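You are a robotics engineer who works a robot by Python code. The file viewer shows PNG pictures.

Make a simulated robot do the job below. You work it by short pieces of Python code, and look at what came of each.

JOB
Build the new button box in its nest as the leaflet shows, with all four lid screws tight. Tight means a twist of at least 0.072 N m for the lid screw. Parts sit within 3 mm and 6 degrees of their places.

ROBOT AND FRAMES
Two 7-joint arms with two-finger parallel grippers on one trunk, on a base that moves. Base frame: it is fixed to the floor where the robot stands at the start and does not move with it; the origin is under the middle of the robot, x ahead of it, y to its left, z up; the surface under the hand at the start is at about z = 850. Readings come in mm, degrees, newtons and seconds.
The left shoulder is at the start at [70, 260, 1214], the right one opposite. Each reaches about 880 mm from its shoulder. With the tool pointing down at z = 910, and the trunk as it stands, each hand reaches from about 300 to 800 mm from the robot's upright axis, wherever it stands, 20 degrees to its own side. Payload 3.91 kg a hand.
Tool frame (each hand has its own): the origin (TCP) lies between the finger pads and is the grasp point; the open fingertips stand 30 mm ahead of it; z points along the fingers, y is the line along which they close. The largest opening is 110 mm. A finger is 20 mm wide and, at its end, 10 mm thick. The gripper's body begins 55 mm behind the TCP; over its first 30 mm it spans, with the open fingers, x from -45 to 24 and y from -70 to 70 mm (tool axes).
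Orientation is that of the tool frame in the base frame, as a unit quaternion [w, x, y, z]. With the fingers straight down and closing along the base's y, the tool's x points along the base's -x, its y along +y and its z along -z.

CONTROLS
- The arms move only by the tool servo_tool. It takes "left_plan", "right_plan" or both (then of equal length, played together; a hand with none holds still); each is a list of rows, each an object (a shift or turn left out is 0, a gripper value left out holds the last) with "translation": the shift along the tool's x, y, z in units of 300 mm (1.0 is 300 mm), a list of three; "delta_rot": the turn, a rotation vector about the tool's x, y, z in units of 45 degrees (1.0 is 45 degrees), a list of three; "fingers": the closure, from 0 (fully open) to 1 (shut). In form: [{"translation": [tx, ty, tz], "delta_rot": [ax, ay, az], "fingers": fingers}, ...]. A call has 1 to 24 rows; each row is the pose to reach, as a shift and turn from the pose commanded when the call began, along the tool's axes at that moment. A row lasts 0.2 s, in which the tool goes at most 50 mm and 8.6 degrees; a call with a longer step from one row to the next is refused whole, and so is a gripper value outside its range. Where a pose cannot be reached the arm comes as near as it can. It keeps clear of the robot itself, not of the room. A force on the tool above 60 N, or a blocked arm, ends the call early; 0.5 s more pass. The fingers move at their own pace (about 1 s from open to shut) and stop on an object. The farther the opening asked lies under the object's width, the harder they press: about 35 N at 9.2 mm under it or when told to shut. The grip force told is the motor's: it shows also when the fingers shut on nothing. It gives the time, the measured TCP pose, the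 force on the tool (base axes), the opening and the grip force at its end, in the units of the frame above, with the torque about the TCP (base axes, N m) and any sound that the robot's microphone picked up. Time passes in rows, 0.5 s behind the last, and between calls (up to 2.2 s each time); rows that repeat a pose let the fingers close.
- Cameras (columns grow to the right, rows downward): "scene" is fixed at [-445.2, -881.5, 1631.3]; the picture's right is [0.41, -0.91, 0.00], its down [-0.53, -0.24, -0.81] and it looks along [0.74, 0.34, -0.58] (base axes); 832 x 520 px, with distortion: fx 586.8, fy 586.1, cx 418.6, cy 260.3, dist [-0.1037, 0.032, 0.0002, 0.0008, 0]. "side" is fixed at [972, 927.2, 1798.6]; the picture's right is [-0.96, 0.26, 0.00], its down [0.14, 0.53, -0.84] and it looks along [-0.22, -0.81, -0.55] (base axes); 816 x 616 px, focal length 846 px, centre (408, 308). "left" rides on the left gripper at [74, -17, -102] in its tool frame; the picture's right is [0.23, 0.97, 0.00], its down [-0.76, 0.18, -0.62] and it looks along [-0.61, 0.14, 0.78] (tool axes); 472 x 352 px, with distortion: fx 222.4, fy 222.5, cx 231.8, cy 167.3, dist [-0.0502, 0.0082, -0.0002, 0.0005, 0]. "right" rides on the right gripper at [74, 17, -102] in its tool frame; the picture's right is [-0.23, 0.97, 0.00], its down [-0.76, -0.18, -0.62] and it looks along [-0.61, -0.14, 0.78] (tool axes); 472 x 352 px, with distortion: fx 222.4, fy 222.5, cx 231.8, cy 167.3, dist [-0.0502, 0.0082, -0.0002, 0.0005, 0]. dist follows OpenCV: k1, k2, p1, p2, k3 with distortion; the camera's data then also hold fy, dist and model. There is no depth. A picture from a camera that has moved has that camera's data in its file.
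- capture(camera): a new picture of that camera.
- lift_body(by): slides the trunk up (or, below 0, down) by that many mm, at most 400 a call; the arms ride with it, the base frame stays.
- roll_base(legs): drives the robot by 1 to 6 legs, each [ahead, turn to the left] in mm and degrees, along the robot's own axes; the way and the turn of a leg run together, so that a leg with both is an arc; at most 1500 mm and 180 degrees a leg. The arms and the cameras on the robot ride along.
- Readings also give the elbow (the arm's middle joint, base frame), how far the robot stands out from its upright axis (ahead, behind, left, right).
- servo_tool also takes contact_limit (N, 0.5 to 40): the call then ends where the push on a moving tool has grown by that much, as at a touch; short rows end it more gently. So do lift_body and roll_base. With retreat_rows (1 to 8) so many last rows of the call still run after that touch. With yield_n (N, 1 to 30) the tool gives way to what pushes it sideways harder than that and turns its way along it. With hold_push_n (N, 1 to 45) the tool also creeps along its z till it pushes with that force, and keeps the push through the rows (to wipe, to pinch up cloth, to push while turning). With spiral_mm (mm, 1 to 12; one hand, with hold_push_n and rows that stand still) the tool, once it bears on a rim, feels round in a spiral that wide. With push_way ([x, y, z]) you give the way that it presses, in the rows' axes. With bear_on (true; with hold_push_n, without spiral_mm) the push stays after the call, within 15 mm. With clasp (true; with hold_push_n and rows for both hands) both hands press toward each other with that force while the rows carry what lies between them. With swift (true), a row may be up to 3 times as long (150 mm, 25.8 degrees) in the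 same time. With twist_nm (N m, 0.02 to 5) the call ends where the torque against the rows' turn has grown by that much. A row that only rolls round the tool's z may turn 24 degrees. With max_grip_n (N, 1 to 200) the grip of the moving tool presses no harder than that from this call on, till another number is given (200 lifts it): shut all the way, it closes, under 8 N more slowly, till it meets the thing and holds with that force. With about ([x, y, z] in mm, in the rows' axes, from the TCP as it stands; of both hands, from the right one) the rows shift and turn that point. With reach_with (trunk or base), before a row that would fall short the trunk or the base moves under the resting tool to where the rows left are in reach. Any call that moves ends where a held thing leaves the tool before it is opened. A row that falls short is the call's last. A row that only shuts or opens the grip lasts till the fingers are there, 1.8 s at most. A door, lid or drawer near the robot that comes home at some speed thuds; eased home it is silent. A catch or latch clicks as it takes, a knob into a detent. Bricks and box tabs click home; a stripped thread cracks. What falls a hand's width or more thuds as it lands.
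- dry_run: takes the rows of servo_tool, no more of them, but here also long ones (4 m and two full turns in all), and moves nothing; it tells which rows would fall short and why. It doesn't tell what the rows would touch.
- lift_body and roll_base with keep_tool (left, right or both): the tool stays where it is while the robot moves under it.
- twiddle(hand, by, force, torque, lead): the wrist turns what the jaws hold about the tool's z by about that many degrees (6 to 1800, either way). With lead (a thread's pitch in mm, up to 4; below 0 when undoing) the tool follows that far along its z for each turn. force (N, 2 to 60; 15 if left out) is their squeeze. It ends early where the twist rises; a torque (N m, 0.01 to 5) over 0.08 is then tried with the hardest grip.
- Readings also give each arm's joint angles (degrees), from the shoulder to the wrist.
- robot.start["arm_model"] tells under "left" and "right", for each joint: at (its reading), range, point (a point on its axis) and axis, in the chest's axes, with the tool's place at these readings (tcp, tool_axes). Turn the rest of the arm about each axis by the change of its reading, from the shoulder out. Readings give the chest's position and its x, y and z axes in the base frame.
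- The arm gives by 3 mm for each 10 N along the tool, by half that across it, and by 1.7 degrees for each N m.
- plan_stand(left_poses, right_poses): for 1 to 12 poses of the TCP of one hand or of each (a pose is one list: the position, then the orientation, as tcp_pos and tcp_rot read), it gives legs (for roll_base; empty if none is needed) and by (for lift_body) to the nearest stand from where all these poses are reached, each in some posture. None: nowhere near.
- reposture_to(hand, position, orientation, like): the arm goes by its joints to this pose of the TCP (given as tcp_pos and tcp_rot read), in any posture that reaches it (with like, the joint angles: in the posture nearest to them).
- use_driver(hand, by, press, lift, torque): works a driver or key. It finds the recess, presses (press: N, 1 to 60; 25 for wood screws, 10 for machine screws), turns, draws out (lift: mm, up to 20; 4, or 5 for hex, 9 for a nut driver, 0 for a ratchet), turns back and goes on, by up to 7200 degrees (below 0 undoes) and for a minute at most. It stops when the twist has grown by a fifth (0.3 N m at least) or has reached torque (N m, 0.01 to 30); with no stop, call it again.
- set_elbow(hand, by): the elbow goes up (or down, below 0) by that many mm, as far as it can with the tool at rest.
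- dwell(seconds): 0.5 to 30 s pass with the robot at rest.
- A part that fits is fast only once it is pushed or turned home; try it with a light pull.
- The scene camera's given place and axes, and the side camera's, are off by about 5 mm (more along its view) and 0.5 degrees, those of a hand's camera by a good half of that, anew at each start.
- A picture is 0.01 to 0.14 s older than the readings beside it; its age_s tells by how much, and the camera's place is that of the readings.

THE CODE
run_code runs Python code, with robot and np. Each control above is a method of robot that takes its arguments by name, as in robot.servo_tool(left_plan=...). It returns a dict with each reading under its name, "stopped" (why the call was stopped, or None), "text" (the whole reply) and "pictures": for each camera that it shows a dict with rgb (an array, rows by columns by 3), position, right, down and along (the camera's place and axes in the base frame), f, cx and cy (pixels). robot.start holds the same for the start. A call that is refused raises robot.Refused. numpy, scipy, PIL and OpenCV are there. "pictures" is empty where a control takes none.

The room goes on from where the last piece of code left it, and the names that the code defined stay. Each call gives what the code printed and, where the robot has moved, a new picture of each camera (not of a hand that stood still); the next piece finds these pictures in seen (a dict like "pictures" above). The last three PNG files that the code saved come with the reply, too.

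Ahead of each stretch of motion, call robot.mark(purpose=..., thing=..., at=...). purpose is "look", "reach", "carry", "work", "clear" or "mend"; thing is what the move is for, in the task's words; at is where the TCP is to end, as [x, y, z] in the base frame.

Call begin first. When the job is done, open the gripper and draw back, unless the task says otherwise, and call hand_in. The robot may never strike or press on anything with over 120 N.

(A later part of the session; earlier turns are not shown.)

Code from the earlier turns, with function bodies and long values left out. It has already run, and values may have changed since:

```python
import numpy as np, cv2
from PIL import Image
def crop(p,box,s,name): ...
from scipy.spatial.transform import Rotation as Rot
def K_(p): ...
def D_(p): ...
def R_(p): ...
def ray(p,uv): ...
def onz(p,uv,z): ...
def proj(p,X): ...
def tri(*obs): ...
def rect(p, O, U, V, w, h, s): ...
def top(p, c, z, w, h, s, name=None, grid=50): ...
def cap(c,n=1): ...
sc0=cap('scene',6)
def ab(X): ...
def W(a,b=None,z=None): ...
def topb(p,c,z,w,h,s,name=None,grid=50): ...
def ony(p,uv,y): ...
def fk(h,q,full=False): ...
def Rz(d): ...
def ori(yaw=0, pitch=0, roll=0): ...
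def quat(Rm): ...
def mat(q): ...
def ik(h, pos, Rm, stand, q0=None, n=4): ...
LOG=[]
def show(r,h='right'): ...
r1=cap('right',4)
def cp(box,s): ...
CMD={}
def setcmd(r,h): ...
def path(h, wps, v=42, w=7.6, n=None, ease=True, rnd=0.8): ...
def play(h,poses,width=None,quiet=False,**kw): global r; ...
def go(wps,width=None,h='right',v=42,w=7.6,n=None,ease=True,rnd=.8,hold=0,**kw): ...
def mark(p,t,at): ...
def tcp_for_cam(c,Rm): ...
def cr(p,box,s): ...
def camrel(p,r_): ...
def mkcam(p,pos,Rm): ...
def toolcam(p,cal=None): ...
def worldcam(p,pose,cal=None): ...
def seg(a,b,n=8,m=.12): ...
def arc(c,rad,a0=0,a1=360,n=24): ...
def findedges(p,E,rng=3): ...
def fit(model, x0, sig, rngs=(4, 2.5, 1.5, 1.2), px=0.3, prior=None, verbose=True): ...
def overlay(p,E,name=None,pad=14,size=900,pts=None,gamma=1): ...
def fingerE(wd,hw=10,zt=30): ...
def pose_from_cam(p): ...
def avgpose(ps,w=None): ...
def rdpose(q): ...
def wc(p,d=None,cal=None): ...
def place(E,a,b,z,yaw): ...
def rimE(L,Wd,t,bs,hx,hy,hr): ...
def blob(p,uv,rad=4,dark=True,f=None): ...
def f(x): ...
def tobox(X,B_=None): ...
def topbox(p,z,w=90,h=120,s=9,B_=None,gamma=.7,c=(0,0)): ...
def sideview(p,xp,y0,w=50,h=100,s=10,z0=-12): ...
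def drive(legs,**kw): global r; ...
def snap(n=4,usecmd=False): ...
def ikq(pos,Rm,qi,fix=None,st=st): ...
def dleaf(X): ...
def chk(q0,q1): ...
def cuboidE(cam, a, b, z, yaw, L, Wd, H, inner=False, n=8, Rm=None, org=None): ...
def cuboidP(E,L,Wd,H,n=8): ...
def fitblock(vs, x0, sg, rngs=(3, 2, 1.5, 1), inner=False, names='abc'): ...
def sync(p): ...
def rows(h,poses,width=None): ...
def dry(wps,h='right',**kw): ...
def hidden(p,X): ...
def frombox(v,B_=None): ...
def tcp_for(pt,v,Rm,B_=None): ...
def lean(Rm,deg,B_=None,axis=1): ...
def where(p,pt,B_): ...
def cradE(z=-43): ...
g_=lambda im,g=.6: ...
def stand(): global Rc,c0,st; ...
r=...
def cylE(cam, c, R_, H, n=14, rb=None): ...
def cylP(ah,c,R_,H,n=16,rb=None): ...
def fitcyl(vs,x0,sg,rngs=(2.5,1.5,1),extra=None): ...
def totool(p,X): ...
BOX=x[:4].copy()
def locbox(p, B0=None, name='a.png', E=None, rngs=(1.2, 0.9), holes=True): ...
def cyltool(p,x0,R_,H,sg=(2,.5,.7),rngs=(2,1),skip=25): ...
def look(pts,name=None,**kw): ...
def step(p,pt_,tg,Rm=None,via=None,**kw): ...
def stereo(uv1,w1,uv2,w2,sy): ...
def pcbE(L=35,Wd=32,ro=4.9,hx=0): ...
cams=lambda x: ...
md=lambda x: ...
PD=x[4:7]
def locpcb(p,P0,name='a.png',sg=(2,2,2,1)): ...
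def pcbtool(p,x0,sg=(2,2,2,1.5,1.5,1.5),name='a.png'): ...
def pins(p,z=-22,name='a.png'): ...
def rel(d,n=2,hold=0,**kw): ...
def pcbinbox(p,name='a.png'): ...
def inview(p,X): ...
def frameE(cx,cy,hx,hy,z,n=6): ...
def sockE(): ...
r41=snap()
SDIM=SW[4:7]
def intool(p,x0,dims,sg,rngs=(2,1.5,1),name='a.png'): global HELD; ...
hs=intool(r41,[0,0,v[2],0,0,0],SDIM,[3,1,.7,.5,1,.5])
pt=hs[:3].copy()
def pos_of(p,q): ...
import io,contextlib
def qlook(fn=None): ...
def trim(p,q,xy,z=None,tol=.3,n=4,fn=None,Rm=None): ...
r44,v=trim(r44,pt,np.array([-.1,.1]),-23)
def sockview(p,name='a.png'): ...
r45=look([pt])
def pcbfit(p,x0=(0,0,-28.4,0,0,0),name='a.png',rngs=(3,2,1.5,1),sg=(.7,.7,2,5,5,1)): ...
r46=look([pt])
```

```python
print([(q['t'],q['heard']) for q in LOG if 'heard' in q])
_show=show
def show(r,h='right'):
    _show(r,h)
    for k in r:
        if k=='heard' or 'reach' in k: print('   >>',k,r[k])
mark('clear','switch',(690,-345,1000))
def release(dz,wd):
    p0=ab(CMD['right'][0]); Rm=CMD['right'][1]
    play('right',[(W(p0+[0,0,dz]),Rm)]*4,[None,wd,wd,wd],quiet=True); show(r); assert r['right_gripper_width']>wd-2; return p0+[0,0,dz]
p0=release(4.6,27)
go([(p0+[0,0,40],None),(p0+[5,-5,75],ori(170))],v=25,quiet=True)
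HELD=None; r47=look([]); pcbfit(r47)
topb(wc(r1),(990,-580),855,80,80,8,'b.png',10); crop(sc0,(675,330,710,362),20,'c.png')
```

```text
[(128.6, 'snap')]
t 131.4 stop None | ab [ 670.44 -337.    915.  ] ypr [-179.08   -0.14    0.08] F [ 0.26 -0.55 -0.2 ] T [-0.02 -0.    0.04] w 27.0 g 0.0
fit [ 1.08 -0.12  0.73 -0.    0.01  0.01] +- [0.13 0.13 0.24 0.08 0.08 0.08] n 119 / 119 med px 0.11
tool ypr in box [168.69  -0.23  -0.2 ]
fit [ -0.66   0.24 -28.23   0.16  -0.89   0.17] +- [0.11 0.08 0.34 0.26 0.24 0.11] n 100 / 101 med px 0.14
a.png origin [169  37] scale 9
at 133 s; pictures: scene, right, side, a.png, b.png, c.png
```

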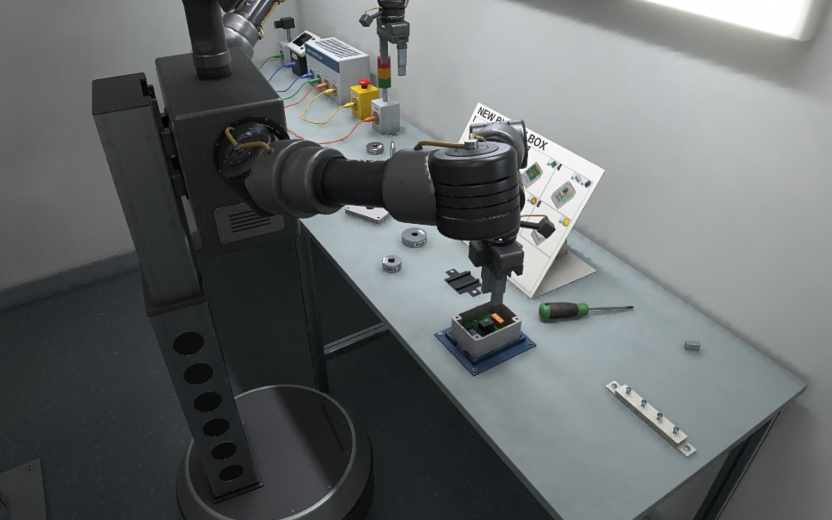

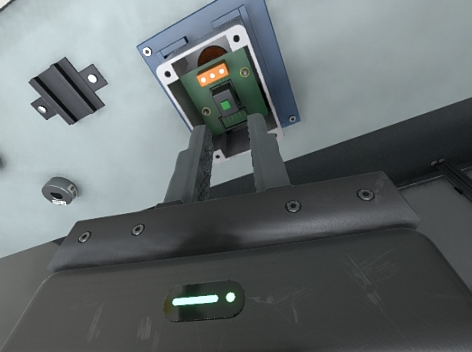

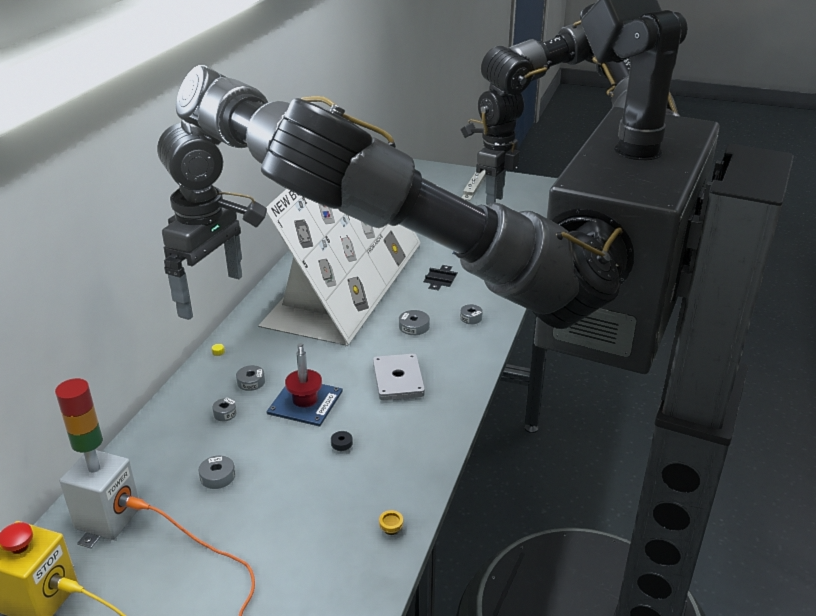

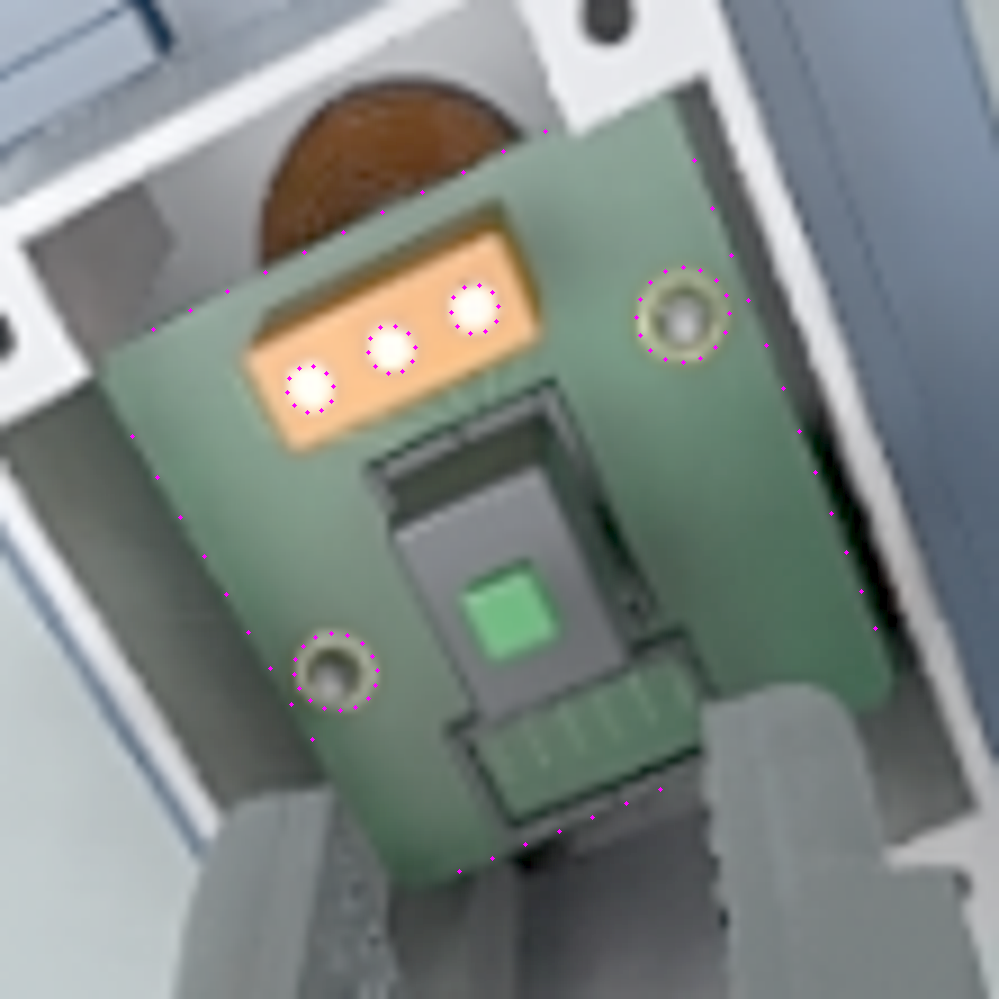

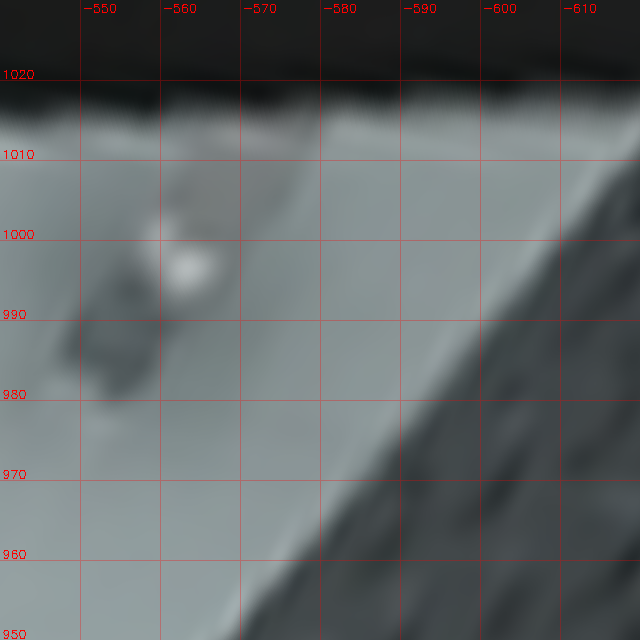

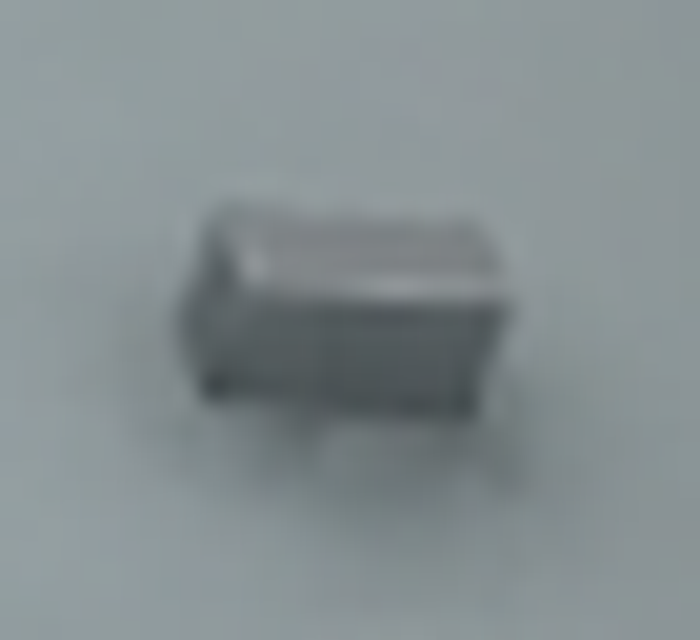

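```python
for n,t in dict(relay=(997,-562,886,57),relayhi=(997,-562,960,57),boxN=(626,-338,940,0),boxN2=(646,-336,916,0),boxhi=(660,-338,1020,0),screw=(800,-700,900,0),screw2=(800,-590,900,90)).items():
    print(n,ik('right',W(*t[:3]),ori(t[3]),(340,-65,-15,1214),[105,30,-120,110,-65,10,130-t[3]],1))
setcmd(r,'left'); wl=[((680,490,1230),ori(-25))]
print(dry(wl,h='left'))
```

```text
relay (43.4, array([  88.,    5., -144.,   21.,  -55.,   46.,   53.]))
relayhi (41.3, array([  96.,    5., -144.,   24.,  -61.,   49.,   49.]))
boxN (43.2, array([ 121.,   21., -144.,  137.,  -37.,   -4.,  169.]))
boxN2 (34.9, array([ 89.,  33., -98., 130., -81.,  -4., 169.]))
boxhi (39.3, array([106.,  33., -96., 130., -81.,  15., 169.]))
screw (0.0, array([  96.,   40., -122.,   56.,  -69.,   19.,   93.]))
screw2 (0.0, array([ 100.,   39., -121.,   80.,  -67.,   11.,   26.]))
left hand would fall short: row 7 (row 7: joint 1, 5 at its end (1 is at the shoulder); short by 18.0 mm and 1.0 degrees; another posture of the arm reaches the last pose; with reach_with the robot looks for a place from which the rows are in reach)
False
at 133 s; pictures: scene, side
```

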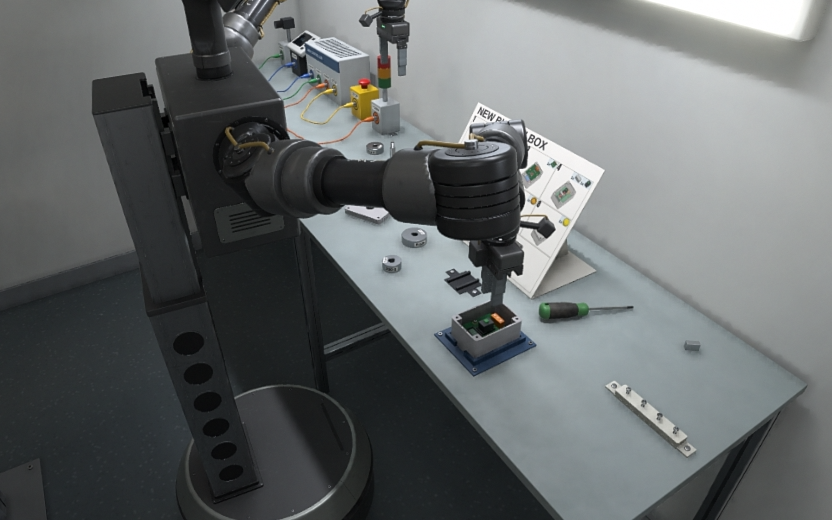

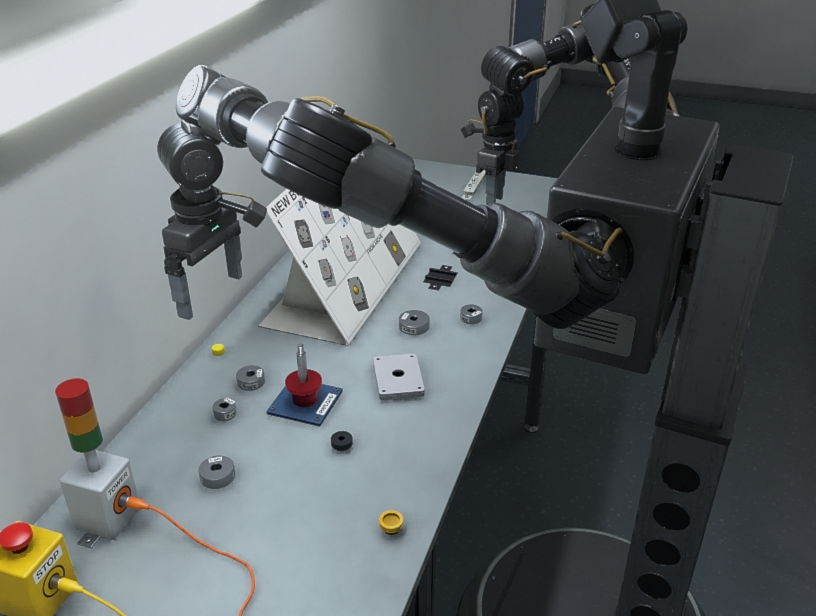

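```python
for uv in [(61,143.5),(75,141),(89.5,138.5),(104.5,135.5)]: print('screw',ab(onz(wc(r1),uv,868)))
print(ik('right',W(997,-562,886),ori(57),(430,-95,-20,1214),[95,15,-130,40,-65,30,60],1))
wl=[((705,346,1160),ori(-35))]
assert dry(wl,h='left')
mark('reach','relay',(997,-562,886))
pl=path('left',wl,n=9); pr_=path('right',[((740,-300,1010),ori(110))],n=9)
r=robot.servo_tool(left_plan=rows('left',pl),right_plan=rows('right',pr_,44)); LOG.append(r); show(r); show(r,'left')
drive([[0,-52],[232,0],[0,37]])
r48=snap()
```

```text
screw [ 792.41 -675.95  868.  ]
screw [ 793.51 -645.01  868.  ]
screw [ 794.75 -613.91  868.  ]
screw [ 795.18 -582.08  868.  ]
(0.0, array([  92.,    5., -133.,   35.,  -64.,   35.,   51.]))
every row is in reach
t 135.2 stop None | ab [ 738.88 -299.45 1008.4 ] ypr [110.37   0.07   0.09] F [-0.73 -0.88 -0.5 ] T [-0.   -0.01 -0.01] w 44.1 g 0.1
t 135.2 stop None | ab [ 705.19  344.23 1158.5 ] ypr [-35.05  -0.38   0.15] F [-0.27 -0.31 -0.4 ] T [-0.01  0.02  0.  ] w 109.8 g 0.0
t 141.8 stop None | ab [ 718.51 -610.85 1009.3 ] ypr [93.15  0.14 -0.21] F [0.  0.  0.8] T [-0.03  0.02  0.  ] w 44.1 g 0.0
   chest [ 420.89  -98.99 1214.4 ] heading -22.32 left [ 878.89   15.27 1159.8 ]
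at 142 s; pictures: scene, right, left, side
```

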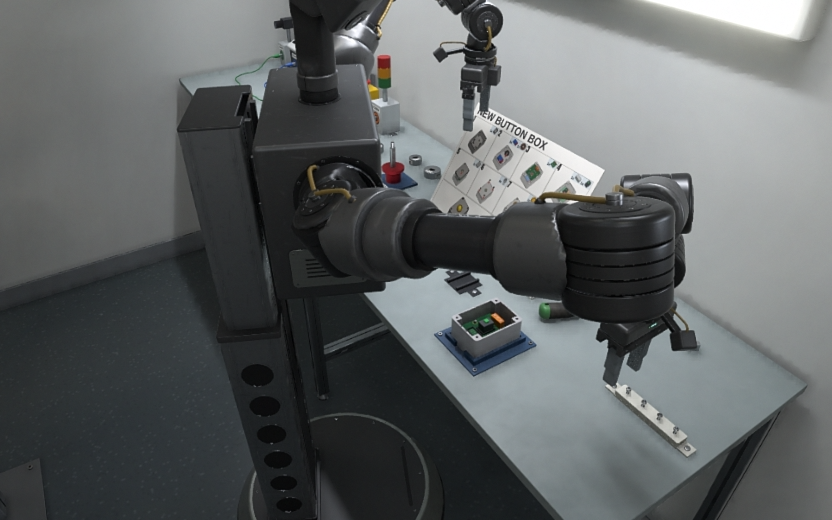

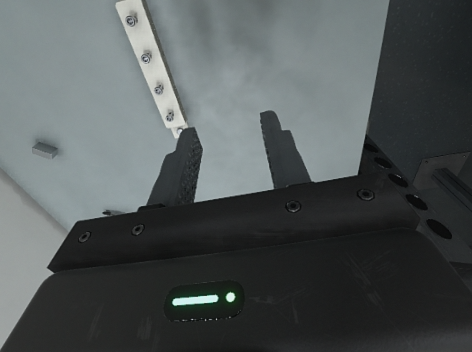

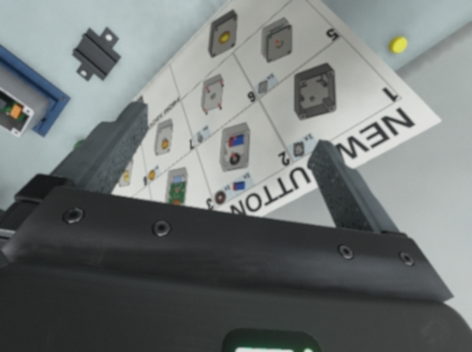

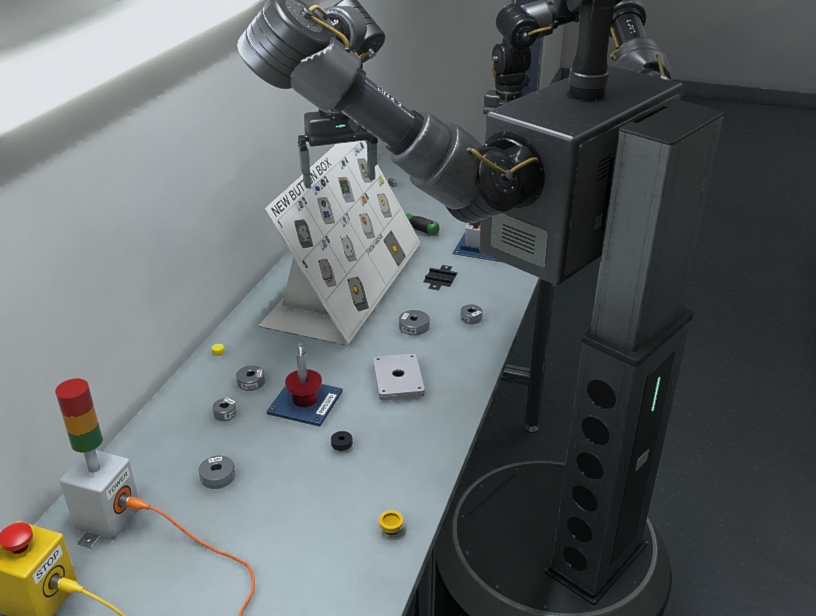

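```python
l48=cap('left',4)
v=ab(onz(wc(r48),(44.5,150),856)); print(v)
RL=fitblock([r48],[v[0],v[1],849.5,-33,25.5,11.5,14],[4,4,.3,8,.3,.3,2],rngs=(3,2,1.5,1)); Image.open('a.png').save('b.png')
wps=[((RL[0]-25,RL[1]-5,975),ori(90+RL[3])),((RL[0],RL[1],922),None)]
assert dry(wps+[((RL[0],RL[1],884),None)]); go(wps,v=38)
r49=snap(); topb(wc(r49),RL[:2],863,50,50,14,'c.png',10);
```

```text
[1001.31 -561.16  856.  ]
fit [ 999.63 -561.27  849.5   -36.59   25.6    11.37   15.71] +- [0.4  0.2  0.3  1.37 0.2  0.25 0.3 ] n 36 / 36 med px 0.11
right hand would fall short: row 9, 10 (row 9: joint 3 at its end (1 is at the shoulder); short by 7.0 mm and 0.0 degrees; another posture of the arm reaches the last pose; with reach_with the robot looks for a place from which the rows are in reach)
Traceback (most recent call last):
  File "code77", line 6, in <module>
    assert dry(wps+[((RL[0],RL[1],884),None)]); go(wps,v=38)
           ~~~^^^^^^^^^^^^^^^^^^^^^^^^^^^^^^^^
AssertionError
at 142 s; pictures: scene, side, a.png, b.png
```

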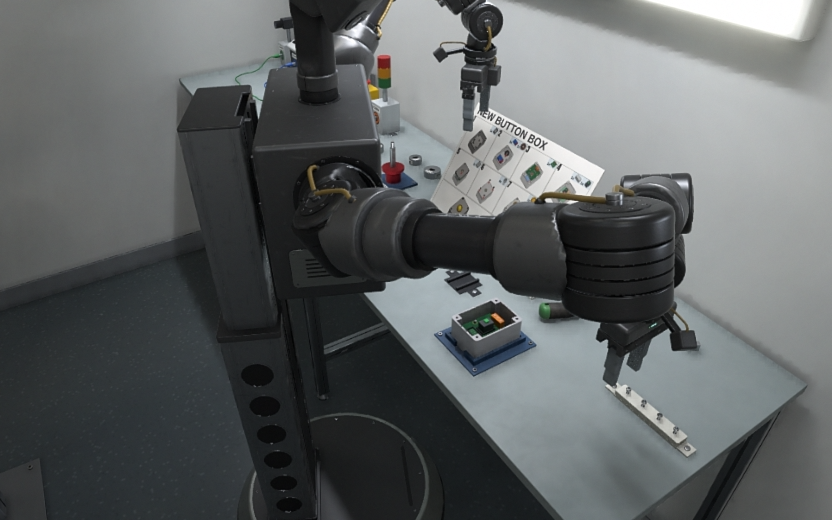

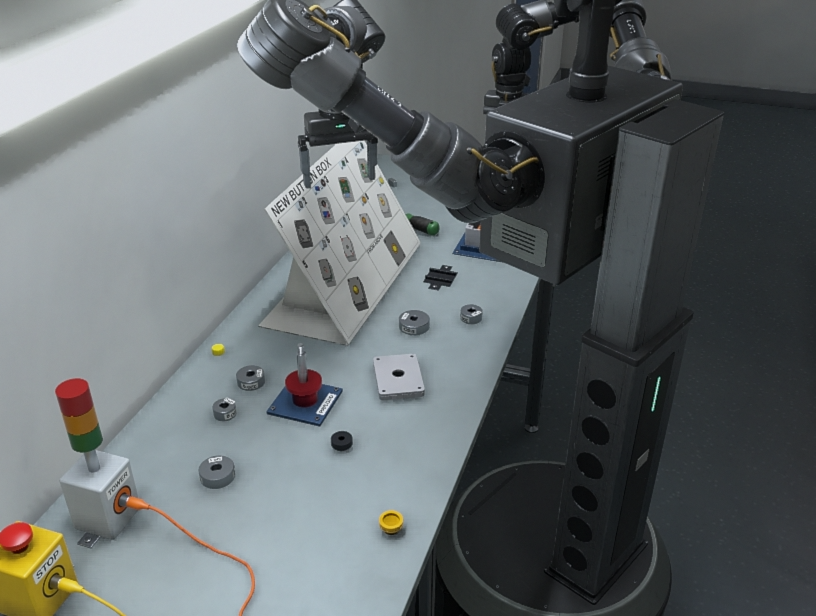

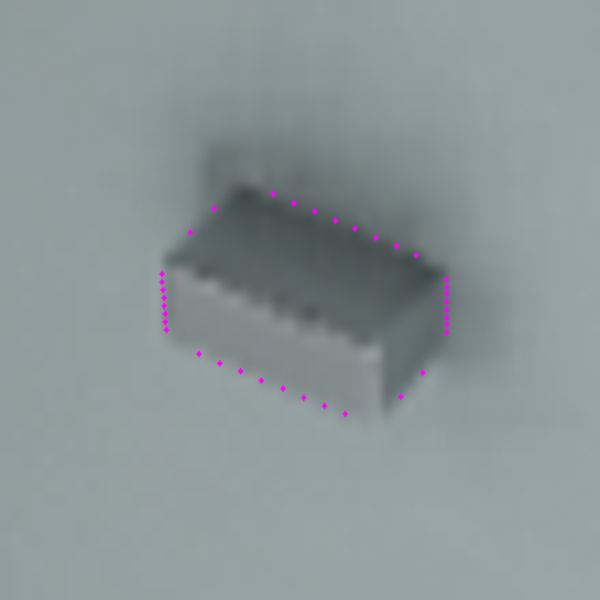

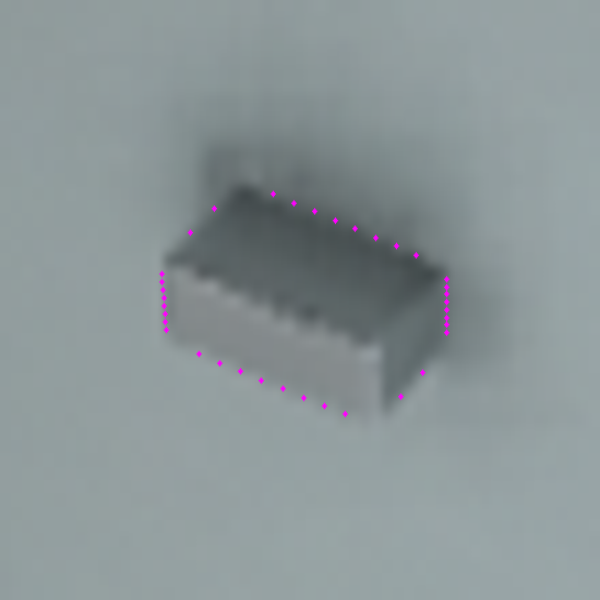

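```python
drive([[10,8]])
assert dry(wps+[((RL[0],RL[1],884),None)]); go(wps,v=38)
r49=snap(); topb(wc(r49),RL[:2],865,50,50,14,'c.png',10)
RL=fitblock([r48,r49],RL,[3,3,1.5,3,.5,.5,1],rngs=(3,2,1.5,1))
```

```text
t 143.4 stop None | ab [ 796.36 -568.43 1007.6 ] ypr [101.01   0.1   -0.06] F [0.75 0.16 0.  ] T [ 0.    0.   -0.01] w 44.1 g 0.0
   chest [ 429.28 -101.54 1214.7 ] heading -14.42 left [ 869.17   73.78 1159.  ]
every row is in reach
t 145.7 stop None | ab [ 998.72 -561.75  922.4 ] ypr [53.3 -0.   0. ] F [0.36 1.23 0.6 ] T [ 0.01 -0.04  0.03] w 44.1 g 0.1
   read-cmd [-0.91 -0.48  0.4 ] q [98.1, 18.8, -124.0, 53.7, -68.3, 24.4, 59.5]
    right joints allow a turn about the tool's z of : [120.0, -240.0]
fit [1001.67 -560.38  846.75  -36.59   25.02   10.99   16.2     0.29    0.16   -0.72   -0.01    0.04    0.01] +- [0.41 0.32 1.07 0.67 0.19 0.24 0.32 0.77 0.55 0.72 0.1  0.09 0.09] n 66 / 72 med px 0.19
at 146 s; pictures: scene, right, left, side, c.png, a.png
```

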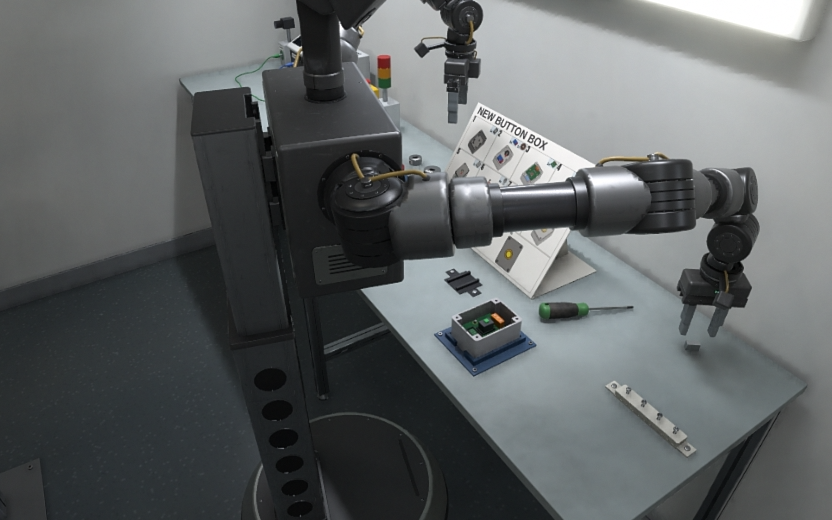

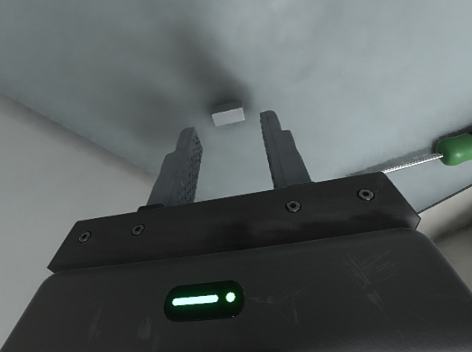

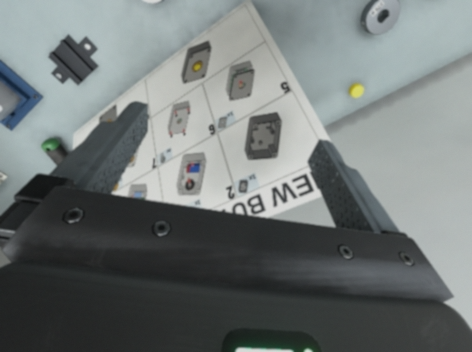

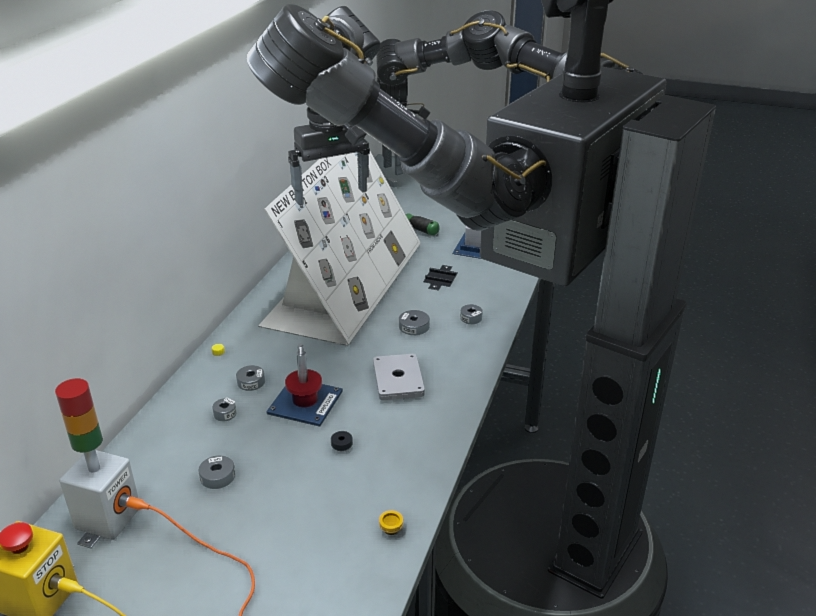

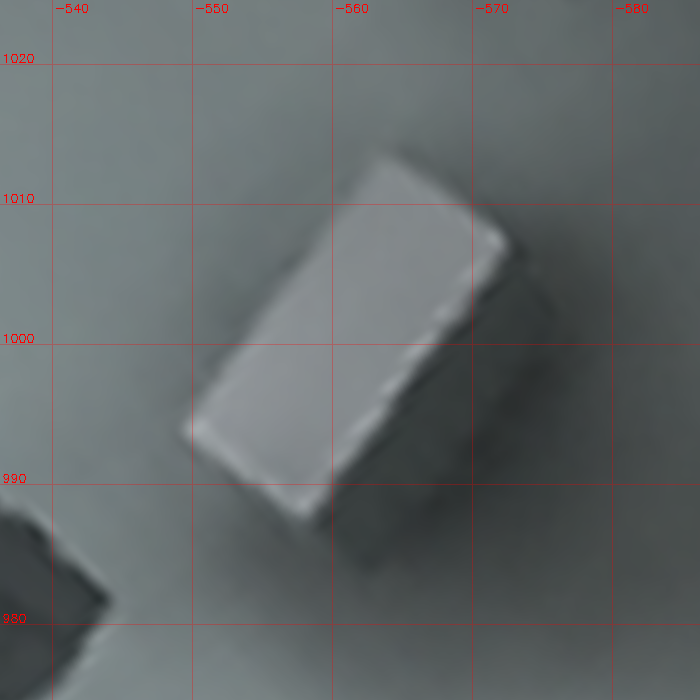

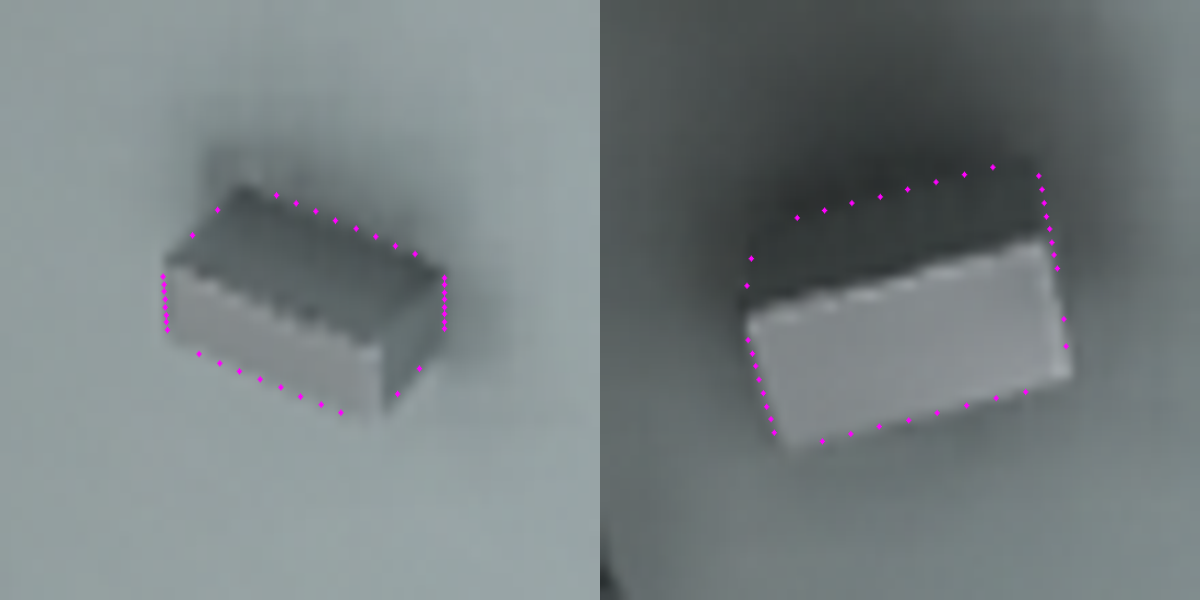

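```python
sync(r49); Rm=ori(90+RL[3]); t=np.array([RL[0]-.4,RL[1]-.4,886.5])
go([(t+[0,0,18],Rm),(t,None)],v=15,quiet=True)
r50=snap(); R2=fitblock([r48,r49,r50],RL,[3,3,2,1,.5,.5,.7],rngs=(3,2,1.5,1),inner=True); v=totool(r50,W(*R2[:3])); print(v)
assert abs(v[0])<3 and abs(v[1])<3 and 35.5<v[2]<42
sync(r50); go([((R2[0],R2[1],R2[2]+38),None)],width=0,n=1,hold=4,max_grip_n=20)
assert 23<r['right_gripper_width']<27
mark('carry','relay',(646,-336,917))
wps=[(t+[0,0,45],None),((830,-490,1005),ori(10))]
assert dry(wps); go(wps,w=8.3,quiet=True)
r51=snap(); RDIM=R2[[5,4,6]]
hr=intool(r51,[0,0,38,0,0,0],RDIM,[3,1,1,.5,1,.5],name='b.png')
```

```text
fit [1002.75 -559.63  845.47  -36.62   25.58   11.62   15.7     0.18    0.11   -0.83    0.02    0.08   -0.      0.19   -0.2     1.3     0.03    0.04    0.  ] +- [0.45 0.38 1.03 0.36 0.18 0.12 0.21 0.78 0.55 0.69 0.1  0.09 0.09 0.26 0.24 0.6  0.1  0.1  0.1 ] n 147 / 162 med px 0.21
[ 0.64  0.91 40.61]
t 148.8 stop None | ab [1002.9  -558.82  884.6 ] ypr [53.42 -0.11  0.02] F [0.61 0.18 0.6 ] T [-0.01 -0.02 -0.01] w 24.9 g 20.3
   read-cmd [0.15 0.81 1.13] q [93.8, 17.3, -124.3, 49.9, -65.7, 23.5, 58.8]
    left_mean force : [0.03, -0.15, 0.03]
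    right_mean force : [-0.1, -0.02, -0.07]
    right joints allow a turn about the tool's z of : [130.0, -240.0]
every row is in reach
fit [-0.15 -0.16 37.95 -0.   -0.22  0.14] +- [0.38 0.23 0.78 0.47 0.75 0.39] n 25 / 26 med px 0.10
b.png origin [194 102] scale 10
at 152 s; pictures: scene, right, side, a.png, b.png
```

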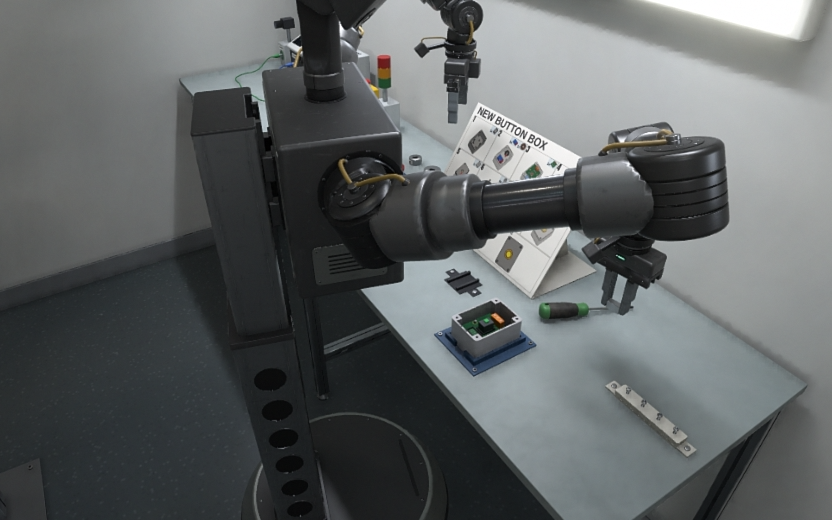

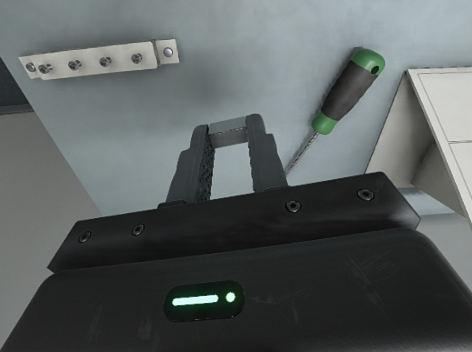

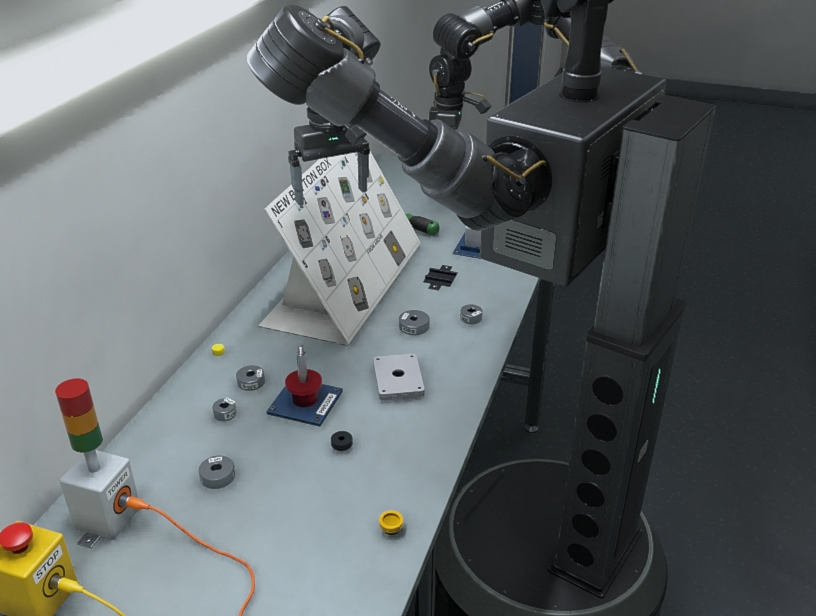

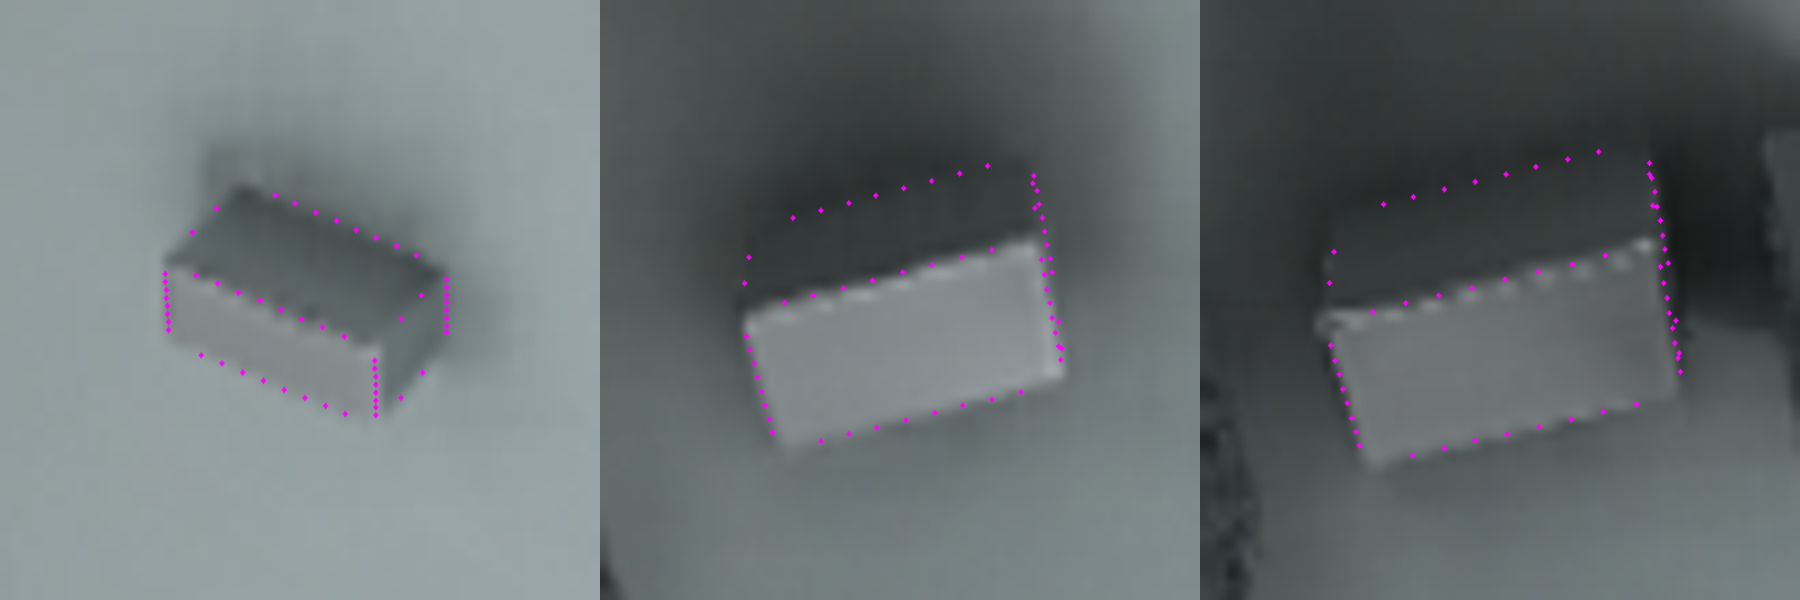

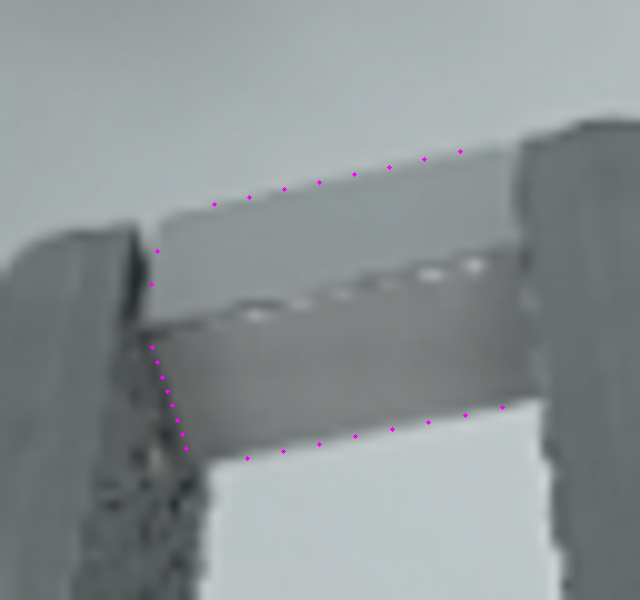

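```python
drive([[0,-27],[-147,0],[0,23]])
r52=snap(); hr=intool(r52,[0,0,38,0,0,0],RDIM,[3,1,1,.5,1,.5],name='b.png')
pt=hr[:3].copy(); Rm=ori(BOX[3]); t=tcp_for(pt,(-27.5,2,-8),Rm)
wps=[(t+[0,-8,60],Rm),(t+[0,0,35],None)]
assert dry(wps+[(t-[0,0,25],None)])
ps=path('right',wps,v=38)+[(W(t+[0,0,d]),Rm) for d in (22,11,4,0)]
play('right',ps); HELD=((-7,-13,21),(7,13,38))
r53=look([pt]); pcbfit(r53)
```

```text
t 155.7 stop None | ab [ 688.84 -418.36 1005.9 ] ypr [ 6.29 -0.    0.  ] F [-0.15  0.39  0.4 ] T [0.   0.01 0.02] w 24.9 g 20.2
   chest [ 318.98   -4.69 1213.4 ] heading -18.37 left [ 766.74  140.74 1159.  ]
fit [-0.21 -0.07 38.06 -0.03 -0.16  0.03] +- [0.39 0.23 0.79 0.47 0.75 0.39] n 25 / 26 med px 0.09
b.png origin [194 102] scale 10
every row is in reach
t 157.5 stop None | ab [ 643.83 -335.61  936.7 ] ypr [ 1.54 -0.22 -0.07] F [-0.09  0.3  -0.1 ] T [ 0.01 -0.02  0.02] w 24.9 g 20.5
   read-cmd [-0.18  0.57 -0.58] q [105.3, 30.6, -115.4, 128.1, -68.3, 0.1, 164.6]
    right joints allow a turn about the tool's z of : [0.0, -330.0]
fit [ 0.66  0.47 -0.26  0.01 -0.   -0.02] +- [0.12 0.08 0.26 0.08 0.08 0.1 ] n 75 / 76 med px 0.20
tool ypr in box [ 0.19 -0.21 -0.02]
held point in box [-26.76   3.34  -7.88]
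fit [ -0.29   0.07 -28.44   0.04   1.17  -0.01] +- [0.34 0.2  0.58 1.59 0.45 0.66] n 37 / 41 med px 0.30
a.png origin [174  84] scale 8
at 158 s; pictures: scene, right, left, side, b.png, a.png
```

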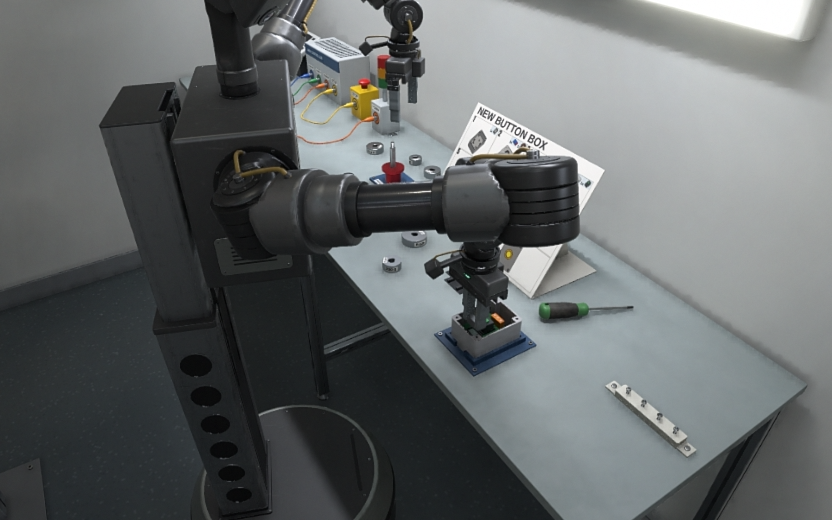

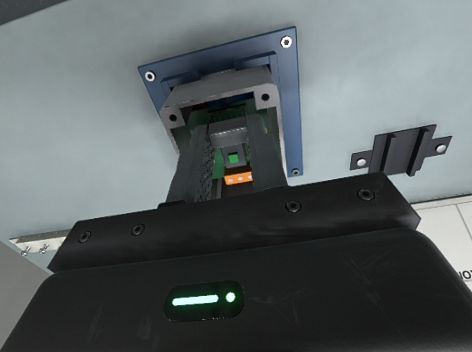

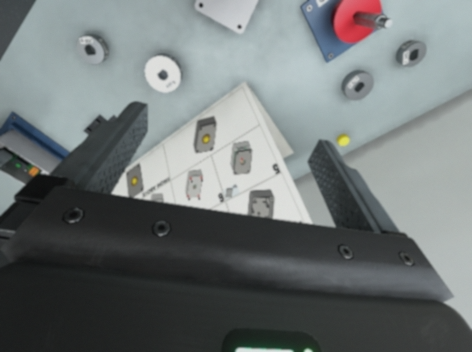

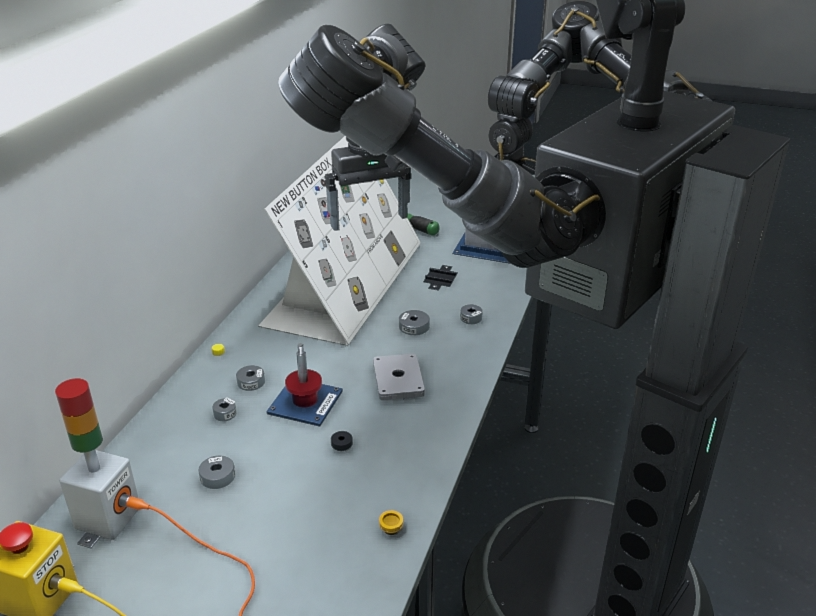

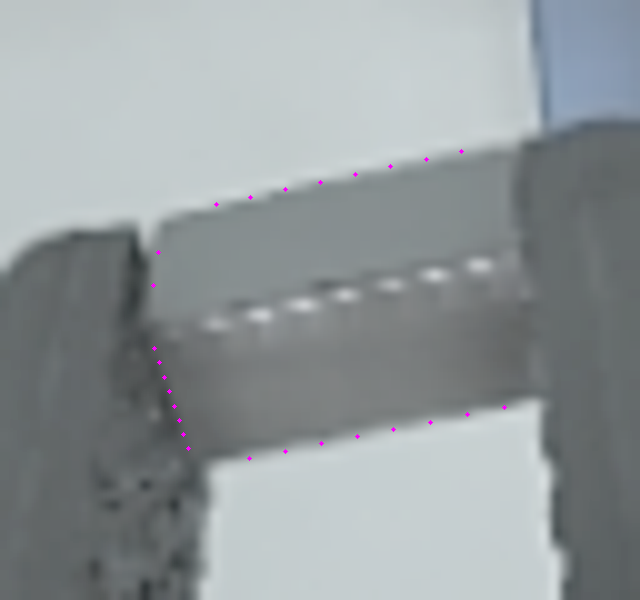

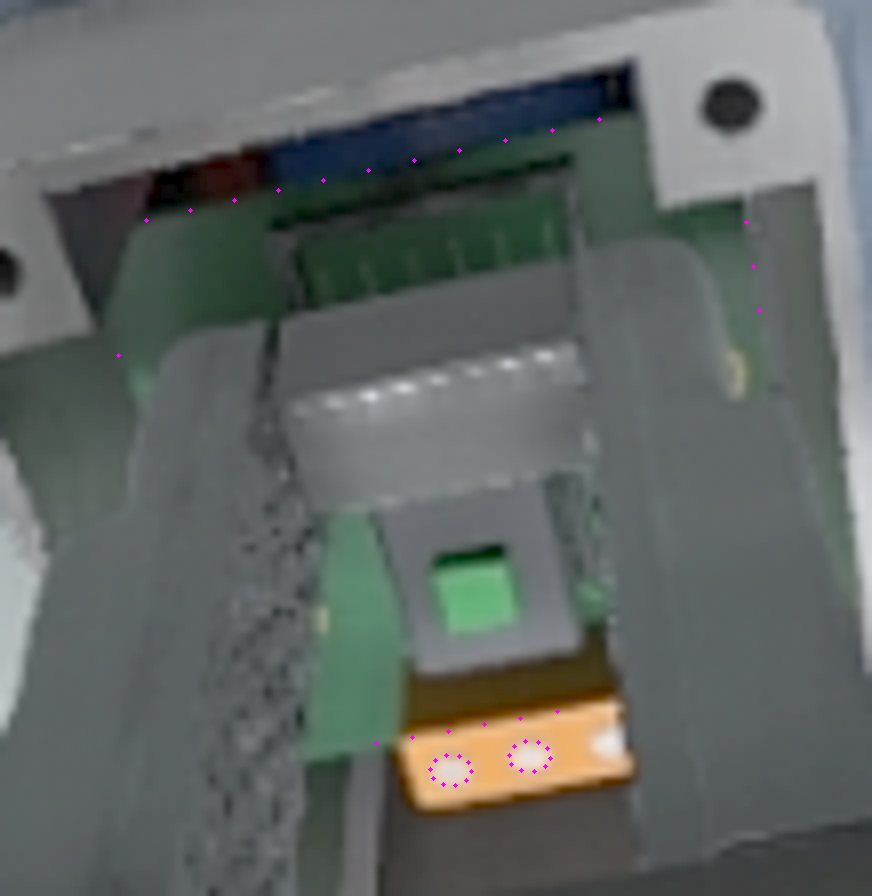

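```python
step(r53,pt,(-26,2.2,-21),Rm,via=[(-26,2.3,-12)],v=4,quiet=True,contact_limit=4); show(r)
r54=look([pt])
def sv(p,z=-24.6): return topbox(wc(p),z,44,30,18,c=(-27,2),gamma=.45)
Image.fromarray(np.vstack([np.hstack([sv(r47),sv(r53)]),np.hstack([sv(r54),sv(r54,pos_of(r54,pt)[2])])])).save('a.png')
```

```text
t 158.9 stop None | ab [ 645.14 -337.13  923.8 ] ypr [ 1.06  0.07 -0.22] F [-0.11 -0.2  -0.1 ] T [-0.03 -0.03 -0.01] w 24.9 g 21.0
fit [ 0.16  0.21  0.49  0.01 -0.    0.01] +- [0.11 0.06 0.23 0.08 0.08 0.09] n 76 / 79 med px 0.19
tool ypr in box [-0.29  0.12 -0.22]
held point in box [-25.42   1.34 -20.34]
at 159 s; pictures: scene, right, side, a.png
```

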